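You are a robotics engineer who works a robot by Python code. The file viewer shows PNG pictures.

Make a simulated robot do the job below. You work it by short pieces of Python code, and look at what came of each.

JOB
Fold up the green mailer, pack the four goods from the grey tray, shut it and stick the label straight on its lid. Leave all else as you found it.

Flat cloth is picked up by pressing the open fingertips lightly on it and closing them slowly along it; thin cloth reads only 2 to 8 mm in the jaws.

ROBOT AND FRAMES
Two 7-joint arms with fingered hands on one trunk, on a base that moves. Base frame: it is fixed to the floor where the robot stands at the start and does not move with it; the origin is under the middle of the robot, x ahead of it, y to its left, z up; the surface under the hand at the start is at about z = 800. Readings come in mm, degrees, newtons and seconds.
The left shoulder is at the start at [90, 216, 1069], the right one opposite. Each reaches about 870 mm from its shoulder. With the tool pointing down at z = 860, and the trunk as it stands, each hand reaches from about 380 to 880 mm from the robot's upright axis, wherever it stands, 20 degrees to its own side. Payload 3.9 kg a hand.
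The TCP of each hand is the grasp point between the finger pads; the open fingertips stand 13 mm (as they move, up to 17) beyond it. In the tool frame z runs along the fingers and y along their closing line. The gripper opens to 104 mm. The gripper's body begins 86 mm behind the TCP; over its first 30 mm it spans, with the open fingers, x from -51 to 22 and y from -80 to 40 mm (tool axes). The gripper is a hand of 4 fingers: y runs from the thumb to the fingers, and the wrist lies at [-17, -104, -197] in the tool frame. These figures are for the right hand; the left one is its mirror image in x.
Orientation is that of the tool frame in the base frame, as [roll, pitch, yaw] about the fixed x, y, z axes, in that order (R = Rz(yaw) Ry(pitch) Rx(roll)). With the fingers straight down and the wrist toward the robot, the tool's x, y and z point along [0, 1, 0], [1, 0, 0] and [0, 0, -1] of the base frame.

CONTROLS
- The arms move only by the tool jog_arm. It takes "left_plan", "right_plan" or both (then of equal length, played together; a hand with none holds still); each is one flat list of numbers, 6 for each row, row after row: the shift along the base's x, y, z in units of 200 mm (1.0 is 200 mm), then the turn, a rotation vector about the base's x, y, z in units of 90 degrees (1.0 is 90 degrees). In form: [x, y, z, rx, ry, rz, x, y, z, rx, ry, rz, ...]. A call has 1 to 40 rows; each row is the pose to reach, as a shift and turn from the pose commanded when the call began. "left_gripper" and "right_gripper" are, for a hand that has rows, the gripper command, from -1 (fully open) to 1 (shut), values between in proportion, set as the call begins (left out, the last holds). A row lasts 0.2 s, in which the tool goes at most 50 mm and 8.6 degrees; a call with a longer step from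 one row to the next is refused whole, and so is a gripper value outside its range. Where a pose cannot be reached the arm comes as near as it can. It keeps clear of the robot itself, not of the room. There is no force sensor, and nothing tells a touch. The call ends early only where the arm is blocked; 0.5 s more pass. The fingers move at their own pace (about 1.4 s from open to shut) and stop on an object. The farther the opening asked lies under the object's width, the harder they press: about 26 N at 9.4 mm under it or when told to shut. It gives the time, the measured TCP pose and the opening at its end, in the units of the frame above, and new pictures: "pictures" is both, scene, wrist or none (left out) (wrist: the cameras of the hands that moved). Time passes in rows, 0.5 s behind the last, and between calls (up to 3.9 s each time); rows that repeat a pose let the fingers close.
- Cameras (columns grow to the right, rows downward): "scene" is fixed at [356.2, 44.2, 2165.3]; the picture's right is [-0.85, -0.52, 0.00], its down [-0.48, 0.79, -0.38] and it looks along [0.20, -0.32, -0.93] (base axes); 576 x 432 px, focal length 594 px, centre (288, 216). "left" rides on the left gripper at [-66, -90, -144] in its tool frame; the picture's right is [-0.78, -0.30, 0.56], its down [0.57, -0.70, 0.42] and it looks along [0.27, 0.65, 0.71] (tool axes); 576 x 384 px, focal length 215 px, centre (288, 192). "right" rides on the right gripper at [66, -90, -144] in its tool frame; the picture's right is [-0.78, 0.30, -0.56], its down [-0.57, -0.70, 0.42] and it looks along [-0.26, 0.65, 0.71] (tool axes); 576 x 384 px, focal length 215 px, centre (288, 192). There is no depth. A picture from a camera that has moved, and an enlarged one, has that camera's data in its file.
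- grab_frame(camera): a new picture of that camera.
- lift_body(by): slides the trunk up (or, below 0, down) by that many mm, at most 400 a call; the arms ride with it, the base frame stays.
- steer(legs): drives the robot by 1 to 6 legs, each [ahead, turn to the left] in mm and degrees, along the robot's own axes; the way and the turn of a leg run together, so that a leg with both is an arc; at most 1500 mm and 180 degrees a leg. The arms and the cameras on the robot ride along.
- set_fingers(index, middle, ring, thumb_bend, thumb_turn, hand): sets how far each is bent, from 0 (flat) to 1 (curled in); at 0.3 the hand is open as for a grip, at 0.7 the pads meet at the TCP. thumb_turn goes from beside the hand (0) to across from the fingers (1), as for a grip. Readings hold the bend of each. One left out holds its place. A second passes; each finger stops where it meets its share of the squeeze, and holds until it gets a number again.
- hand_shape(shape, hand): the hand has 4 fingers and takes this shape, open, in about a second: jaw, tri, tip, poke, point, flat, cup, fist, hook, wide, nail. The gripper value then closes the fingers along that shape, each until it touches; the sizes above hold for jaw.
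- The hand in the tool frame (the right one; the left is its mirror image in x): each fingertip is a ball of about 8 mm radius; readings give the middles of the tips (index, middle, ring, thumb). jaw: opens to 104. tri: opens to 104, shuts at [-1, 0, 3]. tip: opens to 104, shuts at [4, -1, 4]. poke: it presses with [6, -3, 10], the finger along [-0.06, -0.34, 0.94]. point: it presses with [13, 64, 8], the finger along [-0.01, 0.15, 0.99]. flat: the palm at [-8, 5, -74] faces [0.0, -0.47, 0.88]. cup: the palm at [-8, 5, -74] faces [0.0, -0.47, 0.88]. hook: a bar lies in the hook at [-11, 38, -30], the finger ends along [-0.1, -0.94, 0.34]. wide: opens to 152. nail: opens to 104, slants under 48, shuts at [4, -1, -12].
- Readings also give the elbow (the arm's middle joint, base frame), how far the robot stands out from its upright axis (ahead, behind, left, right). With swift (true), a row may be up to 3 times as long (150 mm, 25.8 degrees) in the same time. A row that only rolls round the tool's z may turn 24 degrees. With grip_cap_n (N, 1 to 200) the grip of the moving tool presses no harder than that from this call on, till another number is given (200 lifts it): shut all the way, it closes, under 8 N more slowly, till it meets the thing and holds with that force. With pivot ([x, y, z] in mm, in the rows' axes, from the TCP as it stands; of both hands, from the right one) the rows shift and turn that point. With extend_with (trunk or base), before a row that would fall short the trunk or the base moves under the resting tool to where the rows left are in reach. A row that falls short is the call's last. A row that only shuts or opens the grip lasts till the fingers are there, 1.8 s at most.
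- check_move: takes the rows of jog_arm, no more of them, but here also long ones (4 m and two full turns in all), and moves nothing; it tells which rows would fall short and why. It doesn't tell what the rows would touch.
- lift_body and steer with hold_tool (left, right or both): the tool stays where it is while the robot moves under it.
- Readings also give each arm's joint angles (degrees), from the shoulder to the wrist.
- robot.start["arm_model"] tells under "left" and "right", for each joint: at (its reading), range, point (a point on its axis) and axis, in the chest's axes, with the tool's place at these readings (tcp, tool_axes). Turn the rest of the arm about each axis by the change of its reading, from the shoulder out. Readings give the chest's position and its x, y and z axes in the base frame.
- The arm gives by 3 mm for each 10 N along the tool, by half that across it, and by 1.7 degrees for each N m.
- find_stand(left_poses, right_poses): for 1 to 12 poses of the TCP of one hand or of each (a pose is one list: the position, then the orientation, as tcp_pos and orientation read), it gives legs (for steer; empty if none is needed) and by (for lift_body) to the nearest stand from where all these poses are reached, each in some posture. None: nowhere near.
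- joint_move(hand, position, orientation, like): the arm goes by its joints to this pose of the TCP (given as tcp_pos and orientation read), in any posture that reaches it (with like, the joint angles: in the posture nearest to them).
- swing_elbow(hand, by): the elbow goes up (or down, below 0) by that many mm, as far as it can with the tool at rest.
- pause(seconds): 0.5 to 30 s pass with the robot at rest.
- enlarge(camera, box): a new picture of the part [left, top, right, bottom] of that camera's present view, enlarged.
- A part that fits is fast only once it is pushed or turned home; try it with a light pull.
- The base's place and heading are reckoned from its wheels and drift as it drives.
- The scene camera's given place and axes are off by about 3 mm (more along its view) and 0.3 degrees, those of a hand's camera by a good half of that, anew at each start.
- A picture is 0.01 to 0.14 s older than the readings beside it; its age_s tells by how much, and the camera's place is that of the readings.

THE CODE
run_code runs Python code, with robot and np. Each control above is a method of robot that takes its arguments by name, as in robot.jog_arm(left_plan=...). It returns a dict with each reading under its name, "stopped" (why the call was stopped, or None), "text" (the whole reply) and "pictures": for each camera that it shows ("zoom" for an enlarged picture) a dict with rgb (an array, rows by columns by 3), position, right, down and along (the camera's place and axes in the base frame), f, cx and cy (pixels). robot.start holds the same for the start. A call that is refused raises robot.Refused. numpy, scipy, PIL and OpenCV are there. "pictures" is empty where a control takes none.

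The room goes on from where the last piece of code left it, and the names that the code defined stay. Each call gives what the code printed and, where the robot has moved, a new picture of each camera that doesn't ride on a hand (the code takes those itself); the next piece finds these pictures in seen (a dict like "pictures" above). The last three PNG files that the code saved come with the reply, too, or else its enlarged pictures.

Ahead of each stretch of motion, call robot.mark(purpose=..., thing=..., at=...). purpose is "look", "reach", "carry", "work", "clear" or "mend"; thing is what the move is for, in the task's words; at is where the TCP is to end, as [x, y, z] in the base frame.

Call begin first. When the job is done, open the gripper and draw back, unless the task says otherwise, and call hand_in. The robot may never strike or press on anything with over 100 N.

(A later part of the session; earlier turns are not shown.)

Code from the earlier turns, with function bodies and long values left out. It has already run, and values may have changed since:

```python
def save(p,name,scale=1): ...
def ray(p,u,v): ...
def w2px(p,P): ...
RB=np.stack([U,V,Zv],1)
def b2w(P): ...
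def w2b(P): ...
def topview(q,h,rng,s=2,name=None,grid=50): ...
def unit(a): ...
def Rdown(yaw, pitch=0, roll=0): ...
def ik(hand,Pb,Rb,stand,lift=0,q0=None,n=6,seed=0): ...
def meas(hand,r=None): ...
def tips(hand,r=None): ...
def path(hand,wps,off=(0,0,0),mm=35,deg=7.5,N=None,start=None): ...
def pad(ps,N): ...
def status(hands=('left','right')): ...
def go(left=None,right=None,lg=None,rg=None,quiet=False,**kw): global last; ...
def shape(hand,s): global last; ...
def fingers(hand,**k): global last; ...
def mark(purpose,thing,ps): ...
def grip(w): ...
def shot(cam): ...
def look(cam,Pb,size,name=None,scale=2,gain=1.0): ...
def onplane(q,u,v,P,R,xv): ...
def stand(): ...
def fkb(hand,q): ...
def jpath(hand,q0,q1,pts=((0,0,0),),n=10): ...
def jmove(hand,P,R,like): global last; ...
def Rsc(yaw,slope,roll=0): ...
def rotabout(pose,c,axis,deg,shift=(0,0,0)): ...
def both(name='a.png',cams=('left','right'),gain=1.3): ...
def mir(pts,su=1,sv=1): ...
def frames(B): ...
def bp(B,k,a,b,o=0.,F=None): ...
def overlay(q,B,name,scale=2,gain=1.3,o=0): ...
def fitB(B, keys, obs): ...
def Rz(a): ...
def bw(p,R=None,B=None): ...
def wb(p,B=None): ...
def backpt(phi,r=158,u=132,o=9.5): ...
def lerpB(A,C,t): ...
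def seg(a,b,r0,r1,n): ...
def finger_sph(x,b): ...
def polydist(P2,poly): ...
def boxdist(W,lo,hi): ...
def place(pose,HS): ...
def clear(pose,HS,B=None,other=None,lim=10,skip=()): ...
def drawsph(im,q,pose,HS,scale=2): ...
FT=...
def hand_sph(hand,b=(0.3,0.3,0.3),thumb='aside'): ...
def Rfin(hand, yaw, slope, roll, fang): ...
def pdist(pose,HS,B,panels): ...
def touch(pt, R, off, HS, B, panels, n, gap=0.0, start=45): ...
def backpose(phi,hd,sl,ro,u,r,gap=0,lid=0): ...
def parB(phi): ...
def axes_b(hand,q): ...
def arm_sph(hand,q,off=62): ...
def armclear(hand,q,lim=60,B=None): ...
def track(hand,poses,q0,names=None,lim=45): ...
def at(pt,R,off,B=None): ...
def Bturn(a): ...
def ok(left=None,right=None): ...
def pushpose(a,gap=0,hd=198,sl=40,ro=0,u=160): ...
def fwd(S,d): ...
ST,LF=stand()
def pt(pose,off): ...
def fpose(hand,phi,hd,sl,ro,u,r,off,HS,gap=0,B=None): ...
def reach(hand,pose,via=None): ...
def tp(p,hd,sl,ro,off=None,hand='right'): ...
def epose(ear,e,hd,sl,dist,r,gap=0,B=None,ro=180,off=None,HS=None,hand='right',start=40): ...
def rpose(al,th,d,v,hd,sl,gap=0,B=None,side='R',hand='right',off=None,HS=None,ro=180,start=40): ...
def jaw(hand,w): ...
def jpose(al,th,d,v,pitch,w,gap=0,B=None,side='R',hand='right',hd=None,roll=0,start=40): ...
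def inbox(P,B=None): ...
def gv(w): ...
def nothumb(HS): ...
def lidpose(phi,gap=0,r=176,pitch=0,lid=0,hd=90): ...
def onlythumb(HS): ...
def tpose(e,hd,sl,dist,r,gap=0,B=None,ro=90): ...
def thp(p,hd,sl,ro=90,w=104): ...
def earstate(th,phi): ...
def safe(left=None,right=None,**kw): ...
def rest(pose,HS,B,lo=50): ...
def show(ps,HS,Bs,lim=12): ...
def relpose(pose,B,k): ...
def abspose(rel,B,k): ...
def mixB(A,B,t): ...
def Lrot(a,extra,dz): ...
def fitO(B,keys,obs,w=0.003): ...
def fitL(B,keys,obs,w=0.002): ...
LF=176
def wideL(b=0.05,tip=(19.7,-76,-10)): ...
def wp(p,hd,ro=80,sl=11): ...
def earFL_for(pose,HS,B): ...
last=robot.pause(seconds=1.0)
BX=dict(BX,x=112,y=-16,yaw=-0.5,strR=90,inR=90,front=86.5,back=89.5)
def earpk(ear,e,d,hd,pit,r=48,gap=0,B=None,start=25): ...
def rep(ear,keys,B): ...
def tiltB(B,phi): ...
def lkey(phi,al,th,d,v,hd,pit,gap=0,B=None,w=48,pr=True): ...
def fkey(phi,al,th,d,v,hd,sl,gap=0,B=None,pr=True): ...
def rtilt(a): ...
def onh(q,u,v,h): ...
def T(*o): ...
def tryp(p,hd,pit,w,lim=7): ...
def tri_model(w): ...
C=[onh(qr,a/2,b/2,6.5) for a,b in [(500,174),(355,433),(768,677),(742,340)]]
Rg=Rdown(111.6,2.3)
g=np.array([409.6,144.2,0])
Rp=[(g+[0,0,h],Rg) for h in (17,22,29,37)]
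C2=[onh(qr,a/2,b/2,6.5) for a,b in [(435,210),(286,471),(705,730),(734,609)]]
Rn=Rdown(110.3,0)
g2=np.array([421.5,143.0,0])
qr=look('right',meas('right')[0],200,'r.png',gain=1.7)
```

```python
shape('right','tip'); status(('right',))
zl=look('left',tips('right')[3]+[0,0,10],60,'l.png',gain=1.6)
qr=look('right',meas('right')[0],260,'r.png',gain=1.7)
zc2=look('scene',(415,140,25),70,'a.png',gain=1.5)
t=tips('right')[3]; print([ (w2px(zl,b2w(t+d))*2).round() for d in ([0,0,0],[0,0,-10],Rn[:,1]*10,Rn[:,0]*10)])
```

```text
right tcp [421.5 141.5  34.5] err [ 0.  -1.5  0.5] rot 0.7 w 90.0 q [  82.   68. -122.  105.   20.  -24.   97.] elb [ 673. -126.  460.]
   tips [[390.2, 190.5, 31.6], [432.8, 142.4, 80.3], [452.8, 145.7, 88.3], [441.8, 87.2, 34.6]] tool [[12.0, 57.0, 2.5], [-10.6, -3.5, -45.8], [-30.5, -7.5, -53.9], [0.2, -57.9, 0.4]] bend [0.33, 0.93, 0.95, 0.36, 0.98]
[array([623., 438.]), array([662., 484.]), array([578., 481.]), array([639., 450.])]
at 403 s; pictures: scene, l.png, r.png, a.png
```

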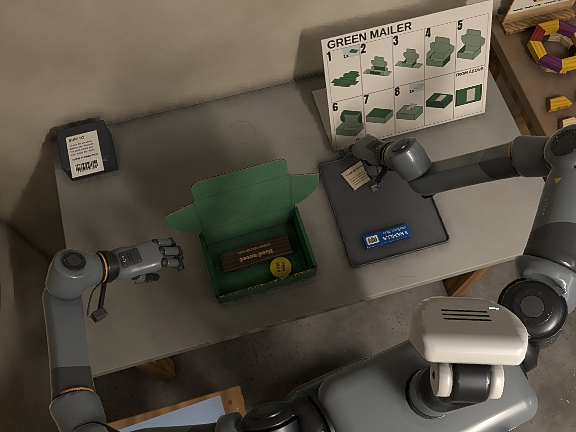

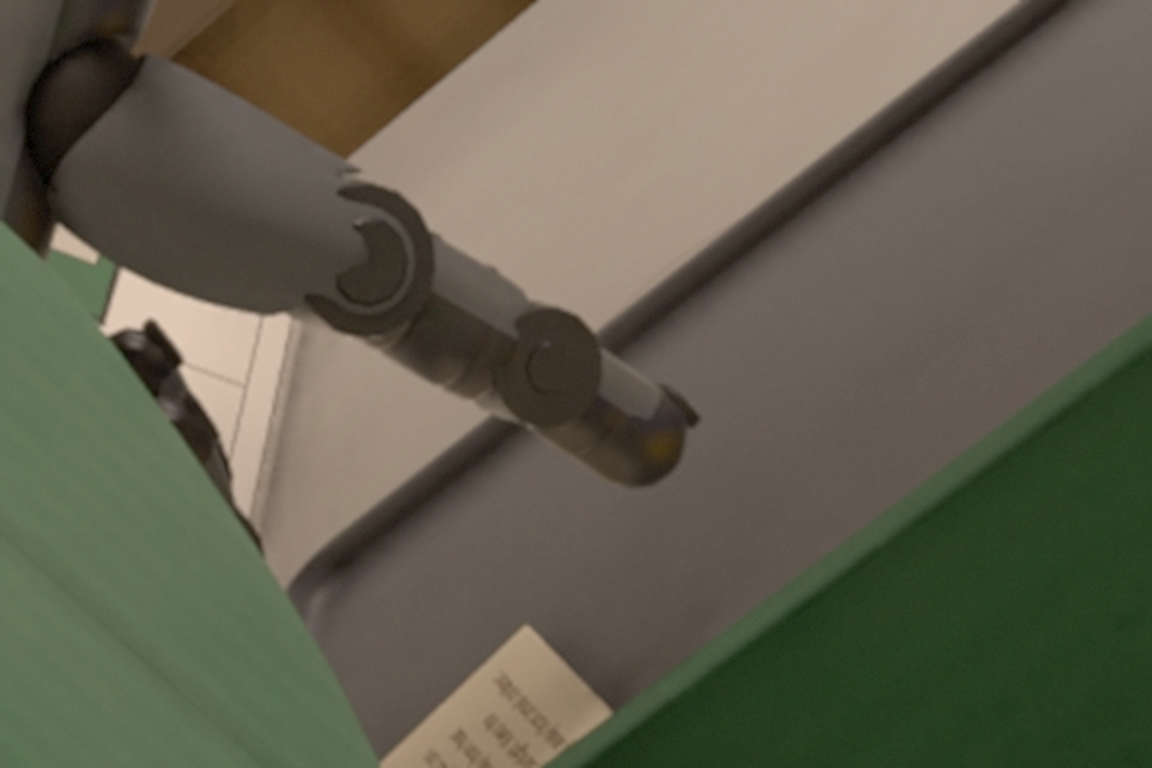

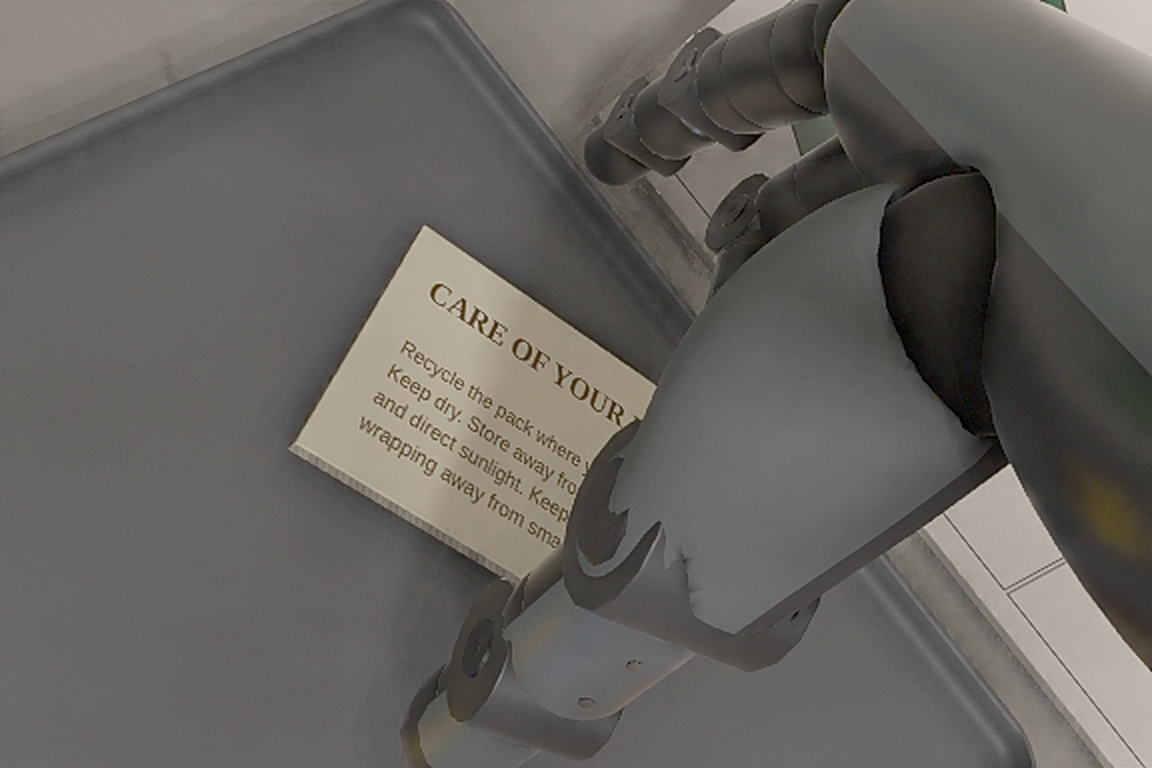

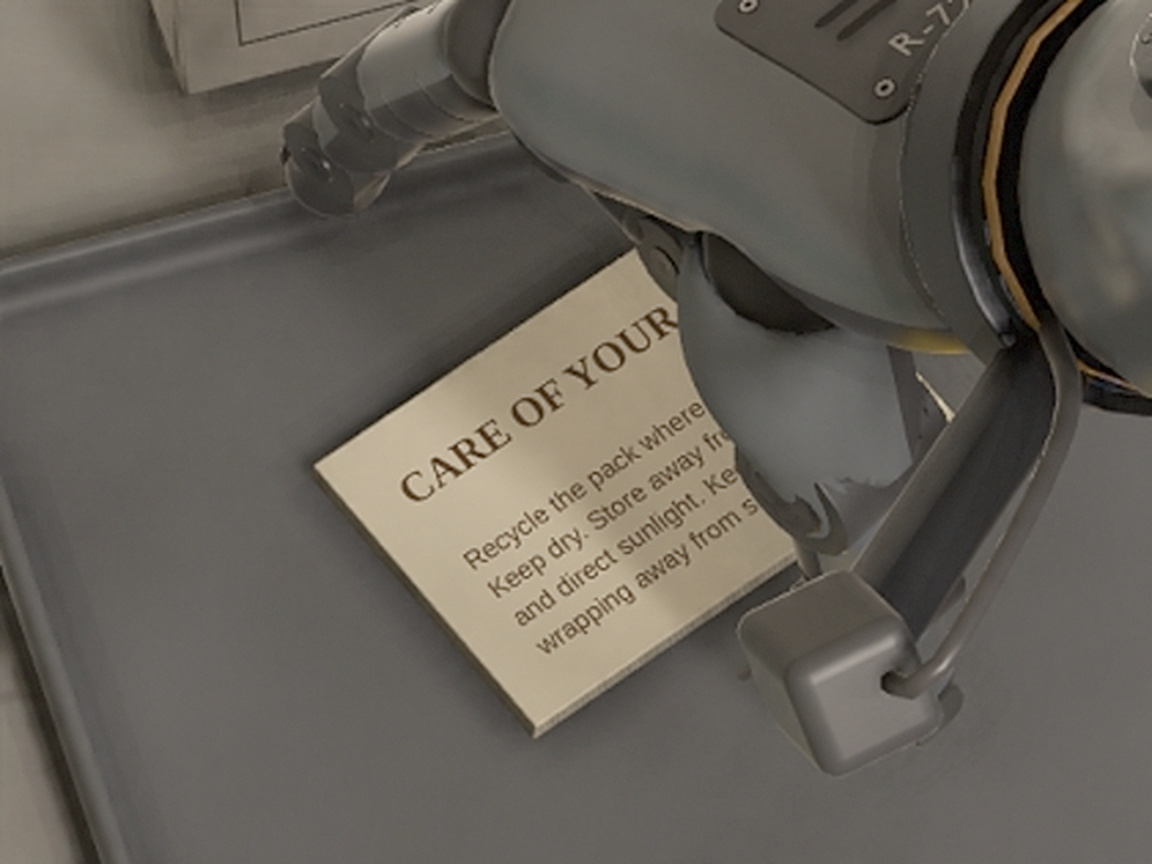

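```python
A_,B_=[onh(qr,a/2,b/2,7.5) for a,b in [(424,226),(297,445)]]
ang=20.3; e=np.array([np.cos(np.radians(ang)),np.sin(np.radians(ang)),0]); cc=(A_+B_)/2+e*43; print(A_.round(1),B_.round(1),cc.round(1))
Rl=Rdown(194.3,1.7); mid=np.array([5.5,0,2.0])
def cp(h): return (np.array([cc[0],cc[1]+1.2,h])-Rl@mid,Rl)
Rp=path('right',[(cp(30)[0]+[0,-4,6],Rdown(160,0)),cp(26)],mm=30,deg=16)+[cp(18),cp(13),cp(10.0)]
for p in Rp: print(p[0].round(),clear(p,hand_sph('right',(.33,.7,.7),98),BX,lim=14,skip=('base','table','tray','goods')))
print(ok(None,Rp))
```

```text
[377.4 156.    7.5] [396.8 104.5   7.5] [427.4 145.2   7.5]
[423. 144.  35.] {}
[424. 146.  36.] {}
[425. 147.  37.] {}
[426. 148.  36.] {}
[426. 150.  32.] {'wrist/sheet': 7}
[426. 152.  28.] {'neck/sheet': 10, 'wrist/sheet': -20}
[426. 152.  20.] {'neck/sheet': 10, 'wrist/sheet': -20}
[426. 152.  15.] {'neck/sheet': 10, 'wrist/sheet': -20}
[426. 152.  12.] {'neck/sheet': 10, 'wrist/sheet': -20}
every row is in reach
at 403 s; pictures: scene
```

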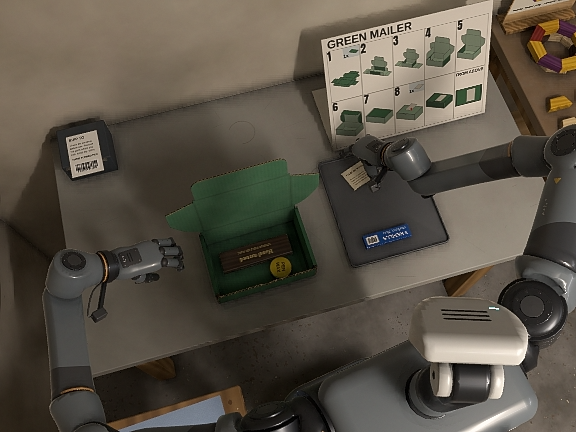

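```python
S=shot('scene'); bl=onh(S,331.5,151.5,0); br=onh(S,484.7,112.5,0); print(bl.round(),br.round())
ex=unit(br-bl)
def onplane(q,u,v,p0,n):
    o,d=ray(q,u,v); o=w2b(o); d=RB.T@d; return o+d*((p0-o)@n)/(d@n)
tl=onplane(S,321,40,bl,ex); tr=onplane(S,493,0,br,ex); print(tl.round(),tr.round())
nS=unit(np.cross(ex,tl-bl)); print(nS)
qq=last['right_joint angles']
for p in [Rp[3],Rp[-1]]:
    o=ik('right',p[0],p[1],ST,LF,q0=qq,n=1)[0]; qq=o[2]; A=arm_sph('right',qq,65); W=place(p,hand_sph('right',(.33,.7,.7),98)); r=hand_sph('right',(.33,.7,.7),98)[0][:,3]
    print(qq.round(),'arm',((A[:,:3]-bl)@nS-A[:,3]).min().round(),'hand',((W-bl)@nS-r).min().round())
```

```text
[377. 229.   0.] [807. 230.   0.]
[377. 370. 275.] [806. 382. 259.]
[ 0.00203348 -0.89031423  0.45534212]
[ 60.  64. -90.  70. -38.  40.  97.] arm 131.0 hand 48.0
[ 55.  47. -76.  44. -48.  69.  71.] arm 74.0 hand 37.0
at 403 s; pictures: none, as the robot has not moved
```

```python
Rp=path('right',[(cp(30)[0]+[0,-4,6],Rdown(160,0)),cp(26)],mm=30,deg=8.3)+[cp(18),cp(13),cp(10.0)]
mark('mend','care card in the grey tray',Rp)
safe(right=Rp,rg=gv(98))
qr=look('right',meas('right')[0],260,'r.png',gain=1.7)
zc2=look('scene',(425,145,10),70,'a.png',gain=1.5)
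```

```text
["right joints allow a turn about the tool's z of: [250.0, -30.0]"]
right tcp [427.4 150.5  14. ] err [ 1.2 -1.2  2. ] rot 1.0 w 91.9 q [  76.   48. -127.   52.   -1.   59.   56.] elb [595. -84. 404.]
   tips [[375.8, 123.7, 10.3], [427.8, 162.2, 58.6], [427.6, 182.3, 67.7], [483.6, 165.0, 11.9]] tool [[12.9, 56.6, 4.5], [-11.1, -2.8, -44.7], [-30.5, -7.5, -53.9], [0.2, -58.1, 1.3]] bend [0.33, 0.93, 0.95, 0.35, 0.98]
at 407 s; pictures: scene, r.png, a.png
```

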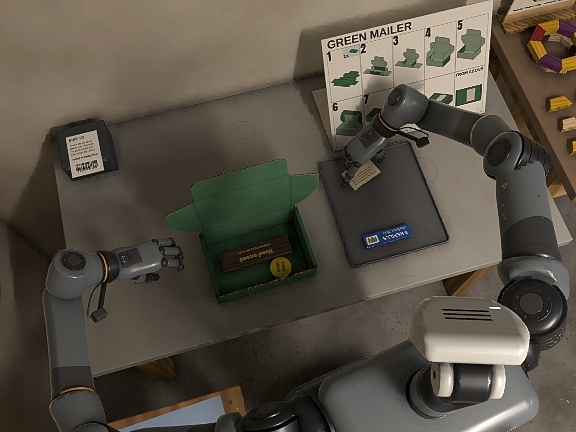

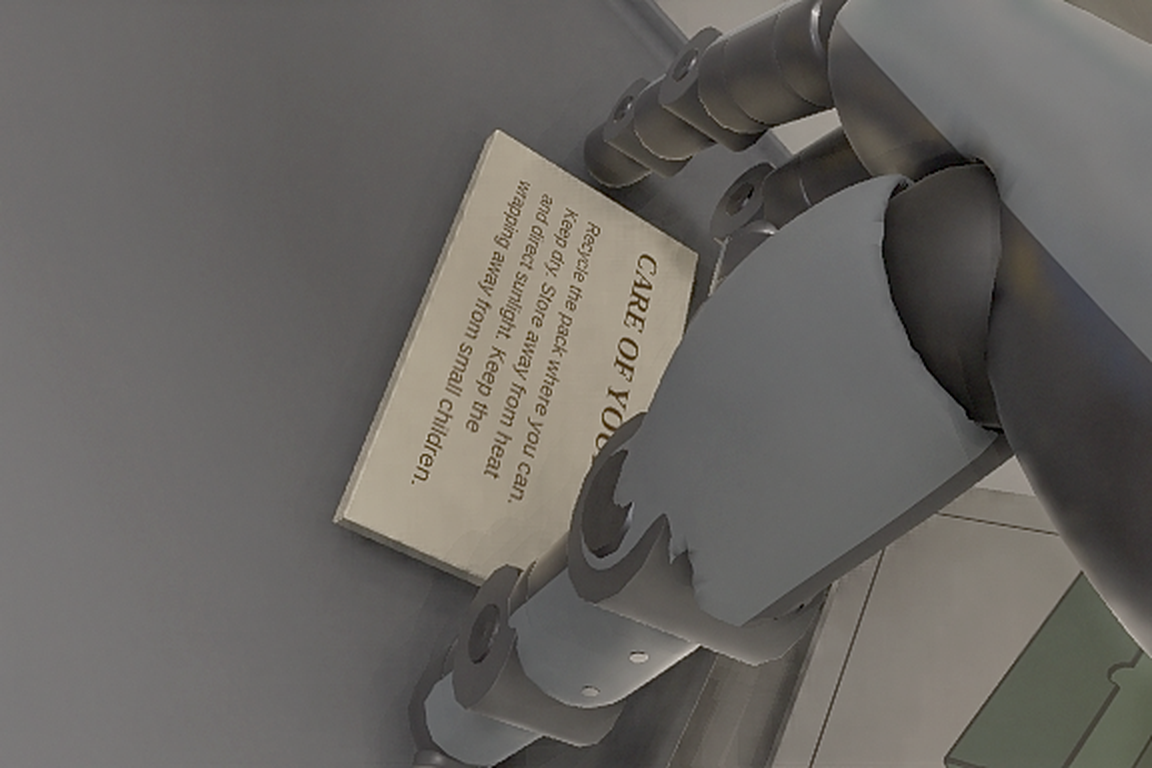

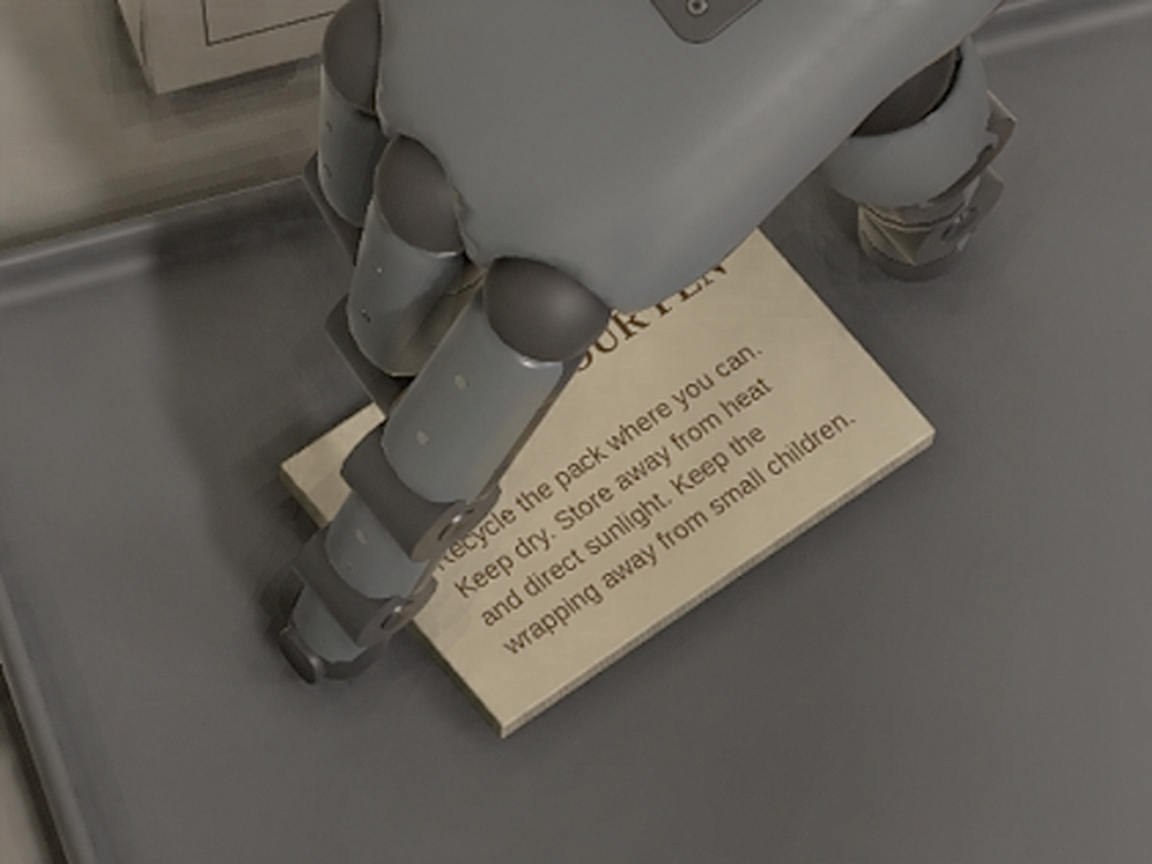

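```python
Rl=Rdown(194.3,2.4)
safe(right=[cp(10.0)]*3,rg=1,grip_cap_n=10)
qr=look('right',meas('right')[0],260,'r.png',gain=1.7)
zc2=look('scene',(425,145,10),70,'a.png',gain=1.5)
```

```text
["right joints allow a turn about the tool's z of: [230.0, -30.0]"]
right tcp [428.3 150.6  16.1] err [ 2.2 -1.1  4.1] rot 1.5 w 86.8 q [  76.   48. -127.   53.   -1.   59.   56.] elb [600. -86. 402.]
   tips [[385.8, 127.8, 10.7], [429.1, 161.4, 66.6], [428.2, 181.8, 74.9], [476.0, 162.8, 12.2]] tool [[11.5, 46.8, 6.1], [-10.4, -2.6, -50.5], [-30.4, -6.7, -58.9], [0.1, -49.2, 3.1]] bend [0.39, 0.96, 0.98, 0.38, 0.99]
at 410 s; pictures: scene, r.png, a.png
```

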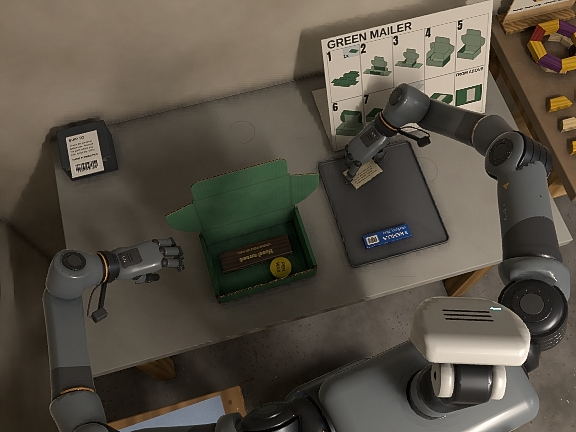

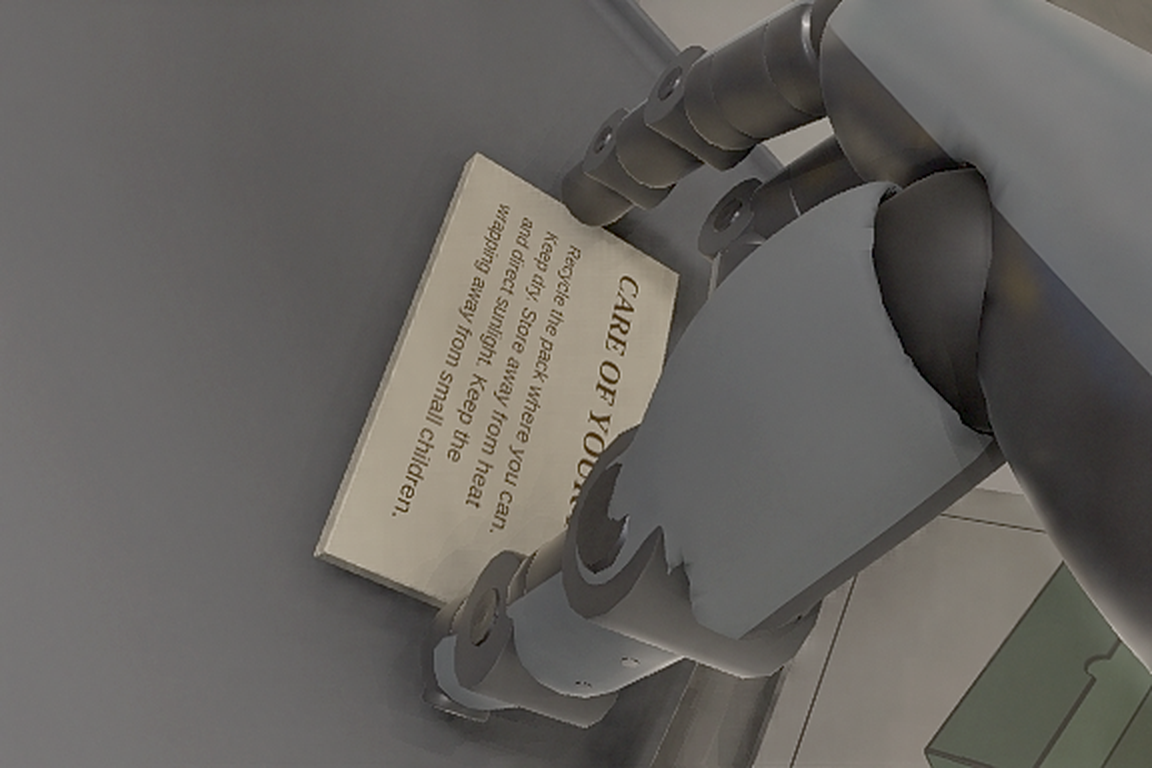

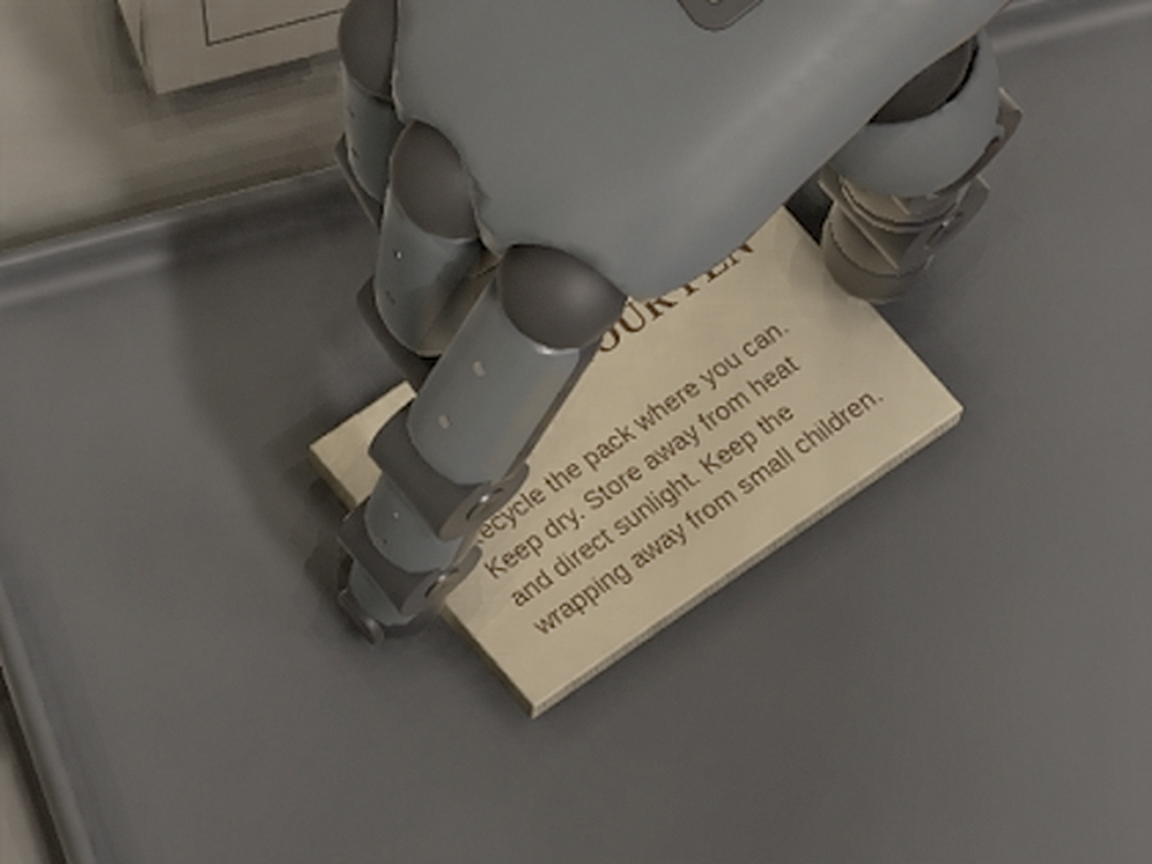

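```python
t=tips('right')
a=look('right',t[3]+[0,0,-4],70,'a.png',gain=2.0)
b=look('right',t[0]+[0,0,-4],60,'b.png',gain=2.0)
c=look('left',t[3]+[0,0,-2],50,'c.png',gain=1.8)
```

```text
at 410 s; pictures: a.png, b.png, c.png
```

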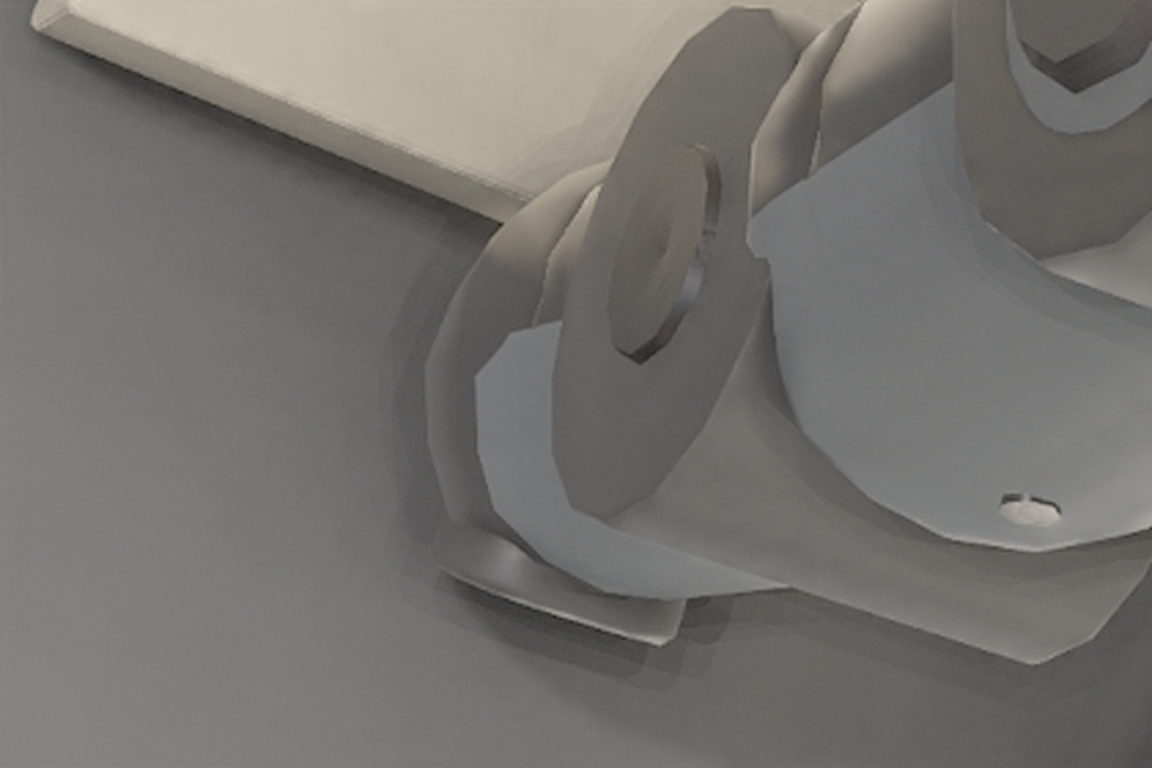

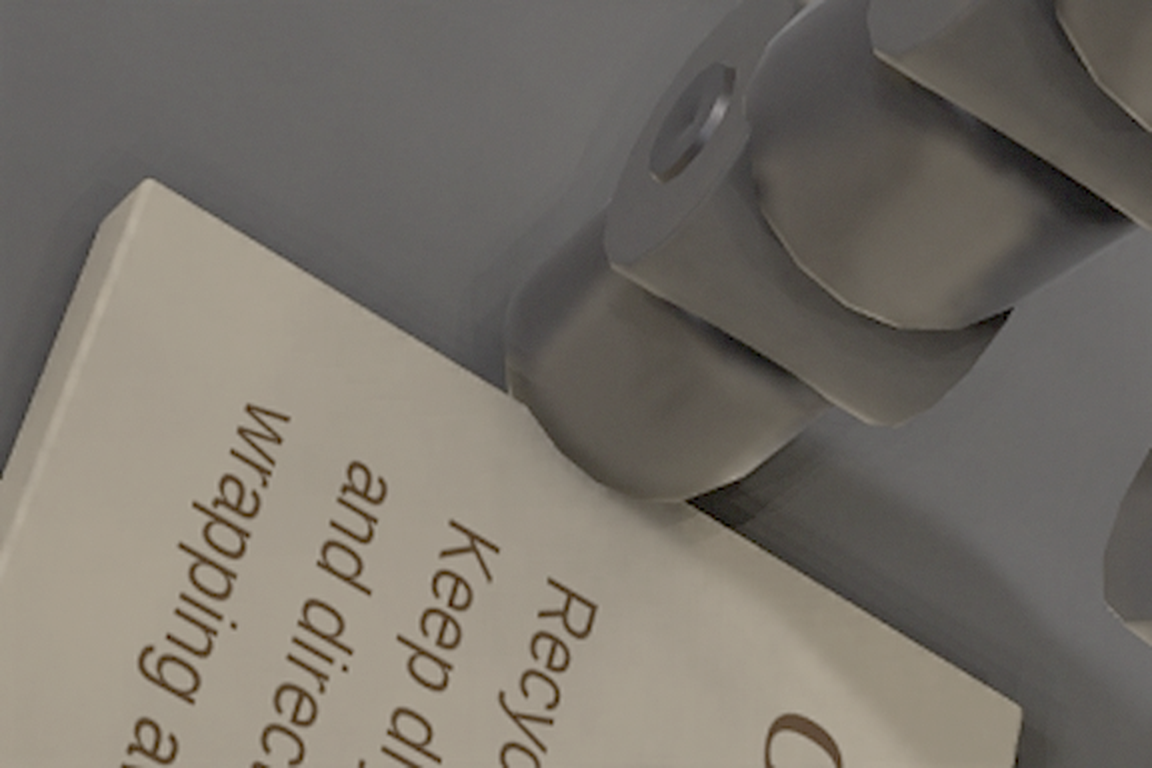

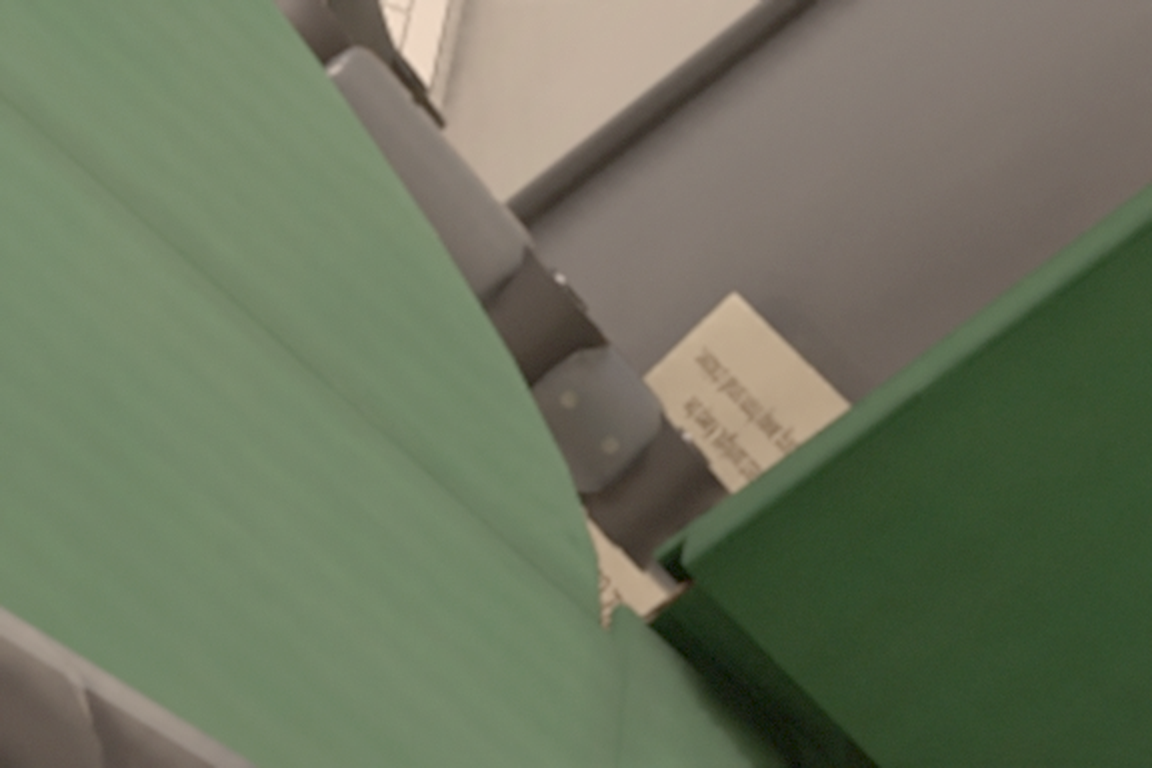

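```python
Rp=[cp(h) for h in (12.5,15,18.5,23)]
mark('carry','care card',Rp)
safe(right=Rp)
qr=look('right',meas('right')[0],260,'r.png',gain=1.7)
zc2=look('scene',(425,145,10),70,'a.png',gain=1.5)
```

```text
["right joints allow a turn about the tool's z of: [220.0, -40.0]"]
right tcp [427.6 150.8  26.9] err [ 1.5 -1.   1.9] rot 1.0 w 76.1 q [  78.   49. -127.   54.   -2.   59.   57.] elb [605. -88. 407.]
   tips [[388.8, 129.1, 22.9], [430.3, 162.9, 78.2], [427.8, 181.7, 84.6], [467.0, 161.9, 21.3]] tool [[11.1, 43.0, 5.1], [-11.2, -4.3, -51.4], [-30.0, -6.5, -57.8], [-0.8, -41.0, 4.5]] bend [0.43, 0.96, 0.98, 0.42, 0.99]
at 412 s; pictures: scene, r.png, a.png
```

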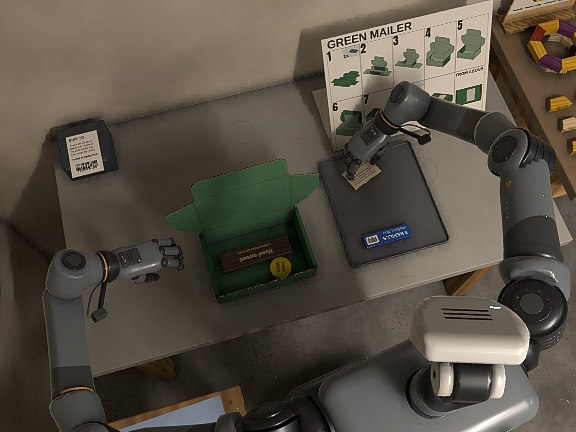

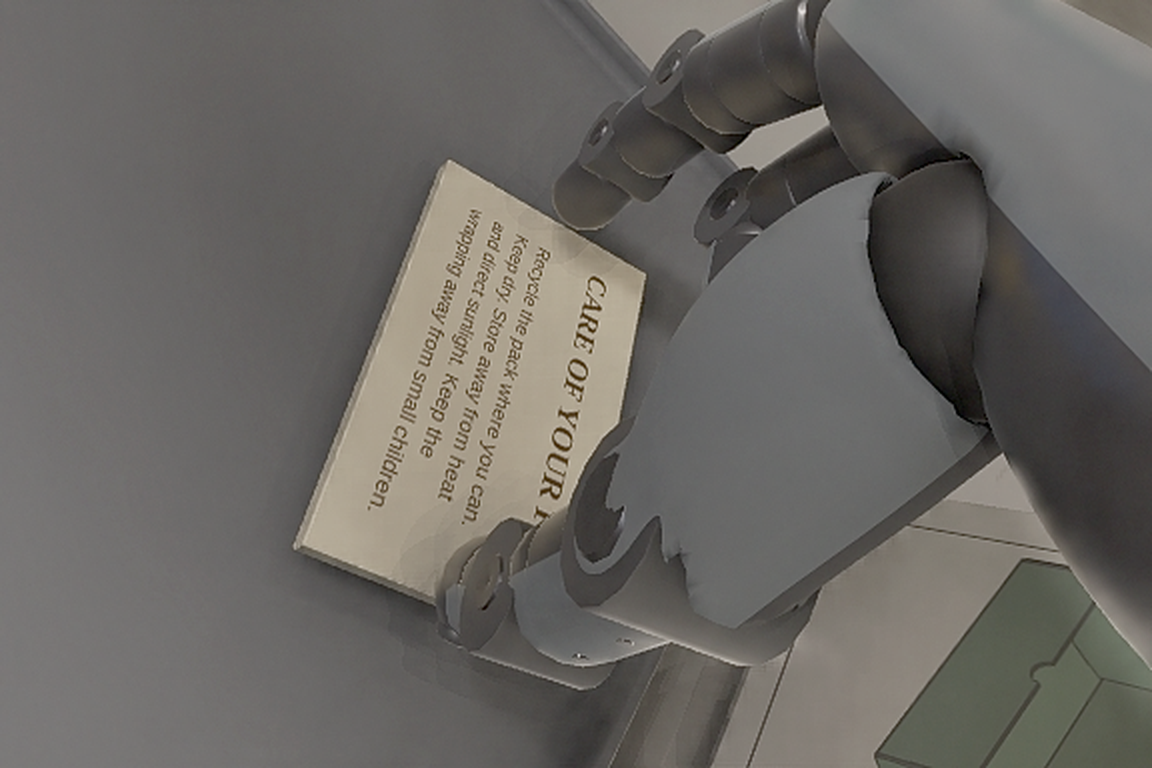

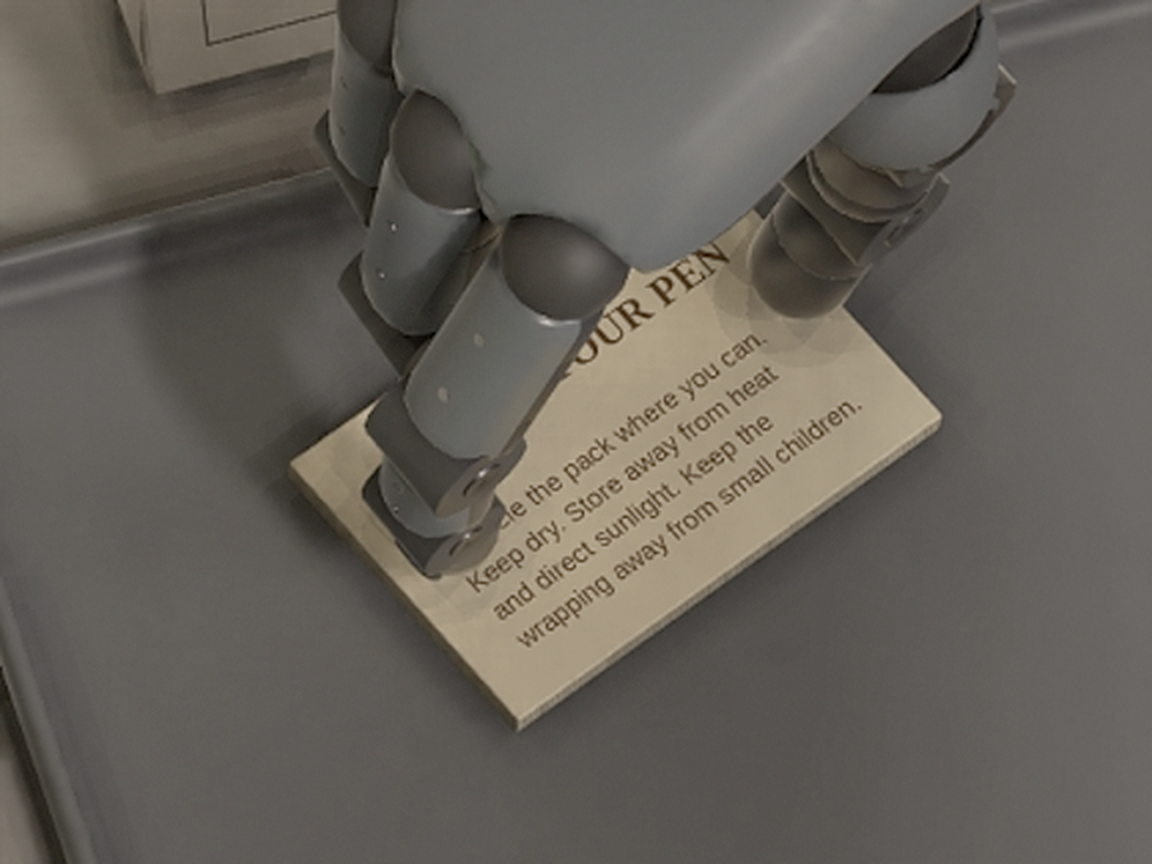

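```python
print([onh(qr,a/2,b/2,7.5).round(1).tolist() for a,b in [(449,159),(647,273),(303,541)]])
print([onh(zc2,a/2,b/2,7.5).round(1).tolist() for a,b in [(518,722),(290,465),(940,415)]])
zs=look('scene',(345,50,10),100,'a.png',gain=1.4)
q=shot('right'); save(q,'r.png',2)
topview(shot('scene'),13,(290,440,-100,210),3,'t.png',grid=10);
```

```text
[[395.3, 102.5, 7.5], [374.5, 154.4, 7.5], [475.3, 133.6, 7.5]]
[[401.4, 105.1, 7.5], [381.2, 156.3, 7.5], [480.7, 137.1, 7.5]]
at 414 s; pictures: a.png, r.png, t.png
```

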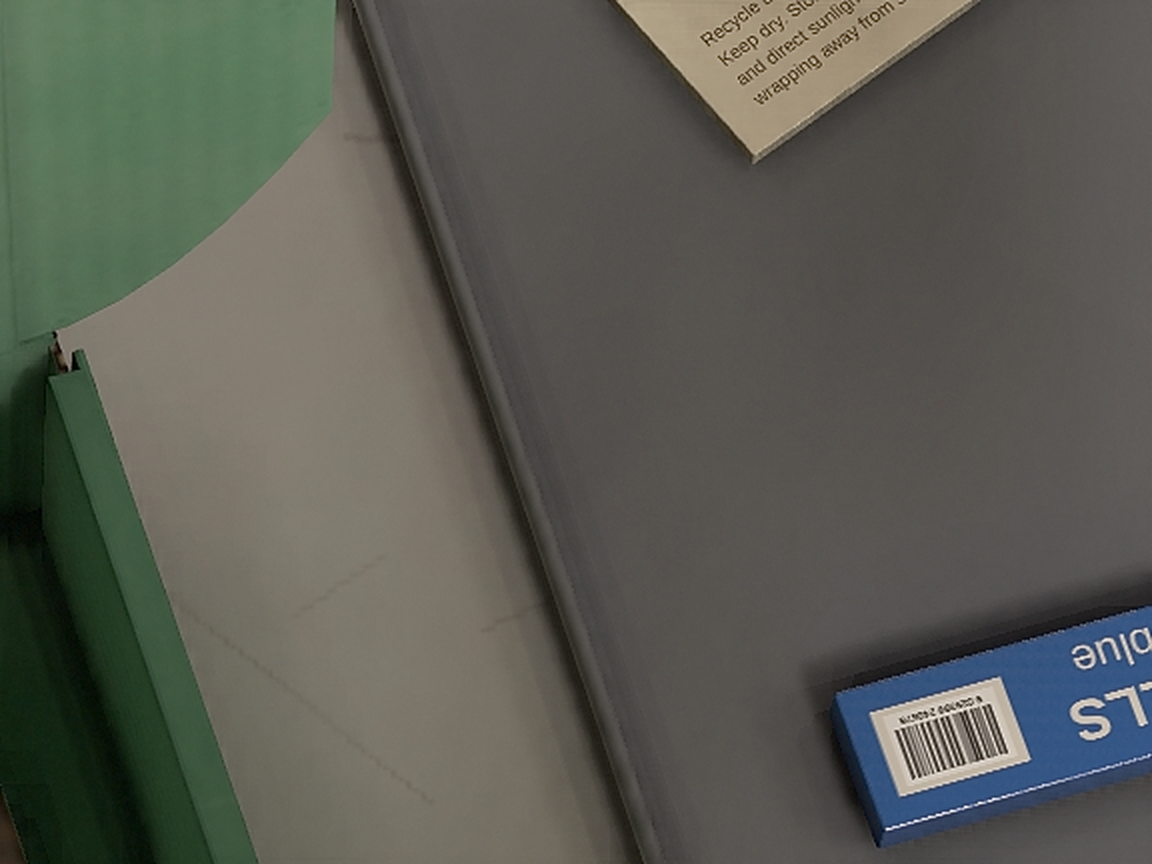

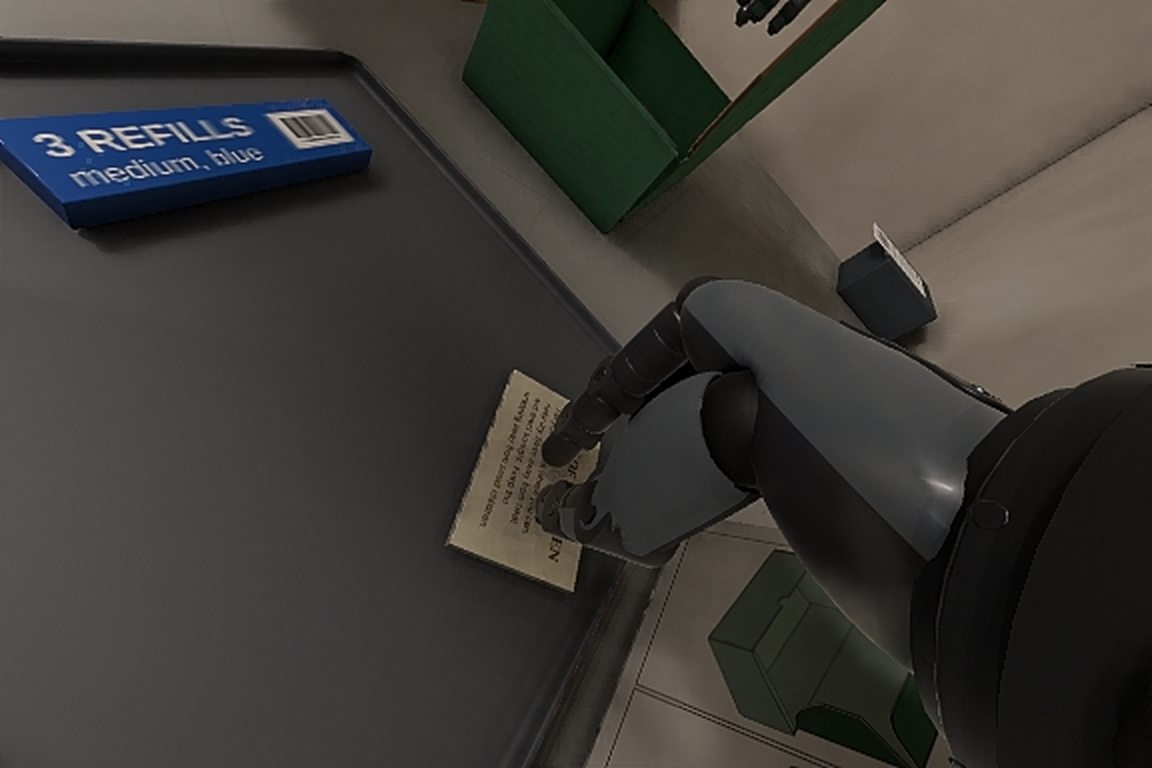

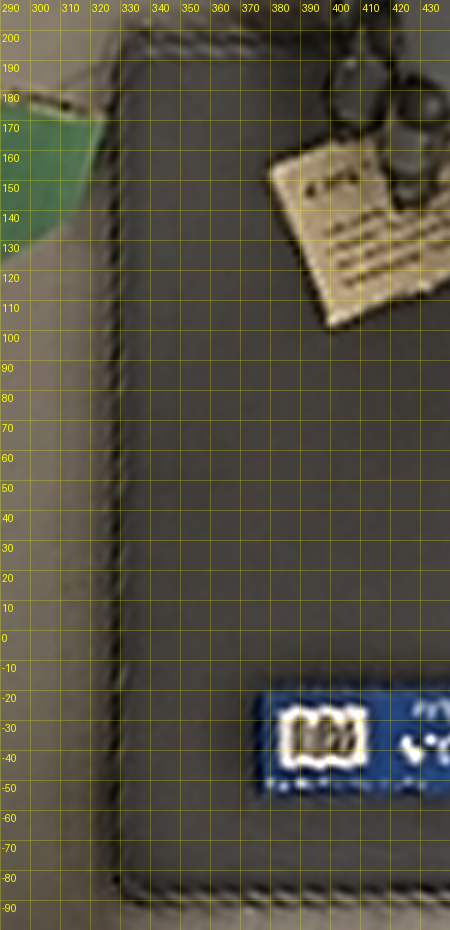

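```python
print('rim',[onh(q,a/2,b/2,14).round(1).tolist() for a,b in [(362,62),(480,195),(620,347)]])
cc=np.array([425.0,144.0,0]); Rl=Rdown(195.0,1.5)
mark('mend','care card in the grey tray',cp(9)[0])
safe(right=[cp(23)]*6,rg=gv(94),grip_cap_n=200)
t=tips('right'); print(np.linalg.norm(t[0]-t[3]),(t[0]+t[3])/2)
```

```text
rim [[327.5, -80.2, 14.0], [329.8, 15.4, 14.0], [329.0, 133.7, 14.0]]
["right joints allow a turn about the tool's z of: [250.0, -40.0]"]
right tcp [423.9 148.8  27.2] err [ 0.3 -1.7  2.2] rot 1.0 w 93.1 q [  78.   50. -125.   55.   -4.   59.   58.] elb [603. -86. 413.]
   tips [[376.7, 123.5, 23.0], [424.8, 160.7, 73.4], [422.6, 179.8, 81.8], [478.9, 163.8, 24.4]] tool [[11.8, 52.2, 4.7], [-11.2, -3.6, -46.2], [-30.2, -6.4, -54.7], [0.2, -57.0, 2.2]] bend [0.34, 0.93, 0.95, 0.34, 0.98]
109.84284227932196 [427.76155358 143.63550967  23.72505688]
at 416 s; pictures: scene
```

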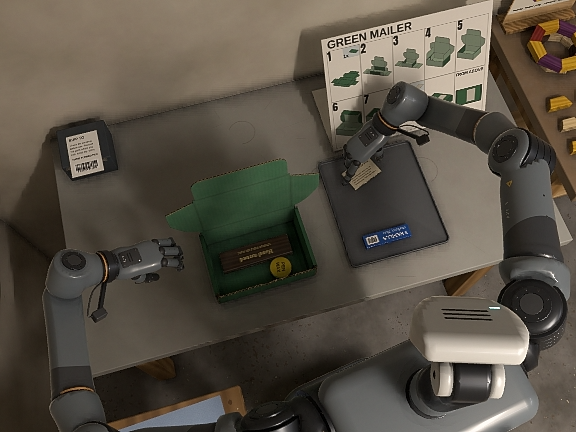

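```python
cc=np.array([424.2,143.9,0])
safe(right=[cp(16),cp(11.5),cp(9.0)])
safe(right=[cp(9.0)]*4,rg=1,grip_cap_n=4)
zc2=look('scene',(425,145,10),70,'a.png',gain=1.5)
```

```text
["right joints allow a turn about the tool's z of: [220.0, -30.0]"]
right tcp [423.3 150.2  14.1] err [ 0.5 -0.3  3.1] rot 1.0 w 93.8 q [  76.   48. -125.   52.   -4.   59.   57.] elb [600. -87. 401.]
   tips [[376.1, 124.9, 9.9], [424.3, 162.0, 60.3], [422.0, 181.0, 68.8], [478.3, 165.1, 11.3]] tool [[11.8, 52.2, 4.7], [-11.2, -3.6, -46.2], [-30.2, -6.4, -54.7], [0.2, -57.0, 2.2]] bend [0.34, 0.93, 0.95, 0.34, 0.98]
["right joints allow a turn about the tool's z of: [220.0, -30.0]"]
right tcp [423.2 149.8  15.4] err [ 0.4 -0.6  4.4] rot 1.2 w 77.6 q [  76.   48. -125.   52.   -4.   59.   57.] elb [595. -86. 402.]
   tips [[381.1, 127.6, 11.8], [423.9, 161.2, 61.8], [422.4, 179.8, 70.0], [469.9, 164.2, 13.3]] tool [[10.3, 46.5, 3.9], [-11.0, -3.4, -46.4], [-29.3, -6.8, -54.5], [-1.5, -48.8, 1.8]] bend [0.4, 0.94, 0.96, 0.41, 0.99]
at 418 s; pictures: scene, a.png
```

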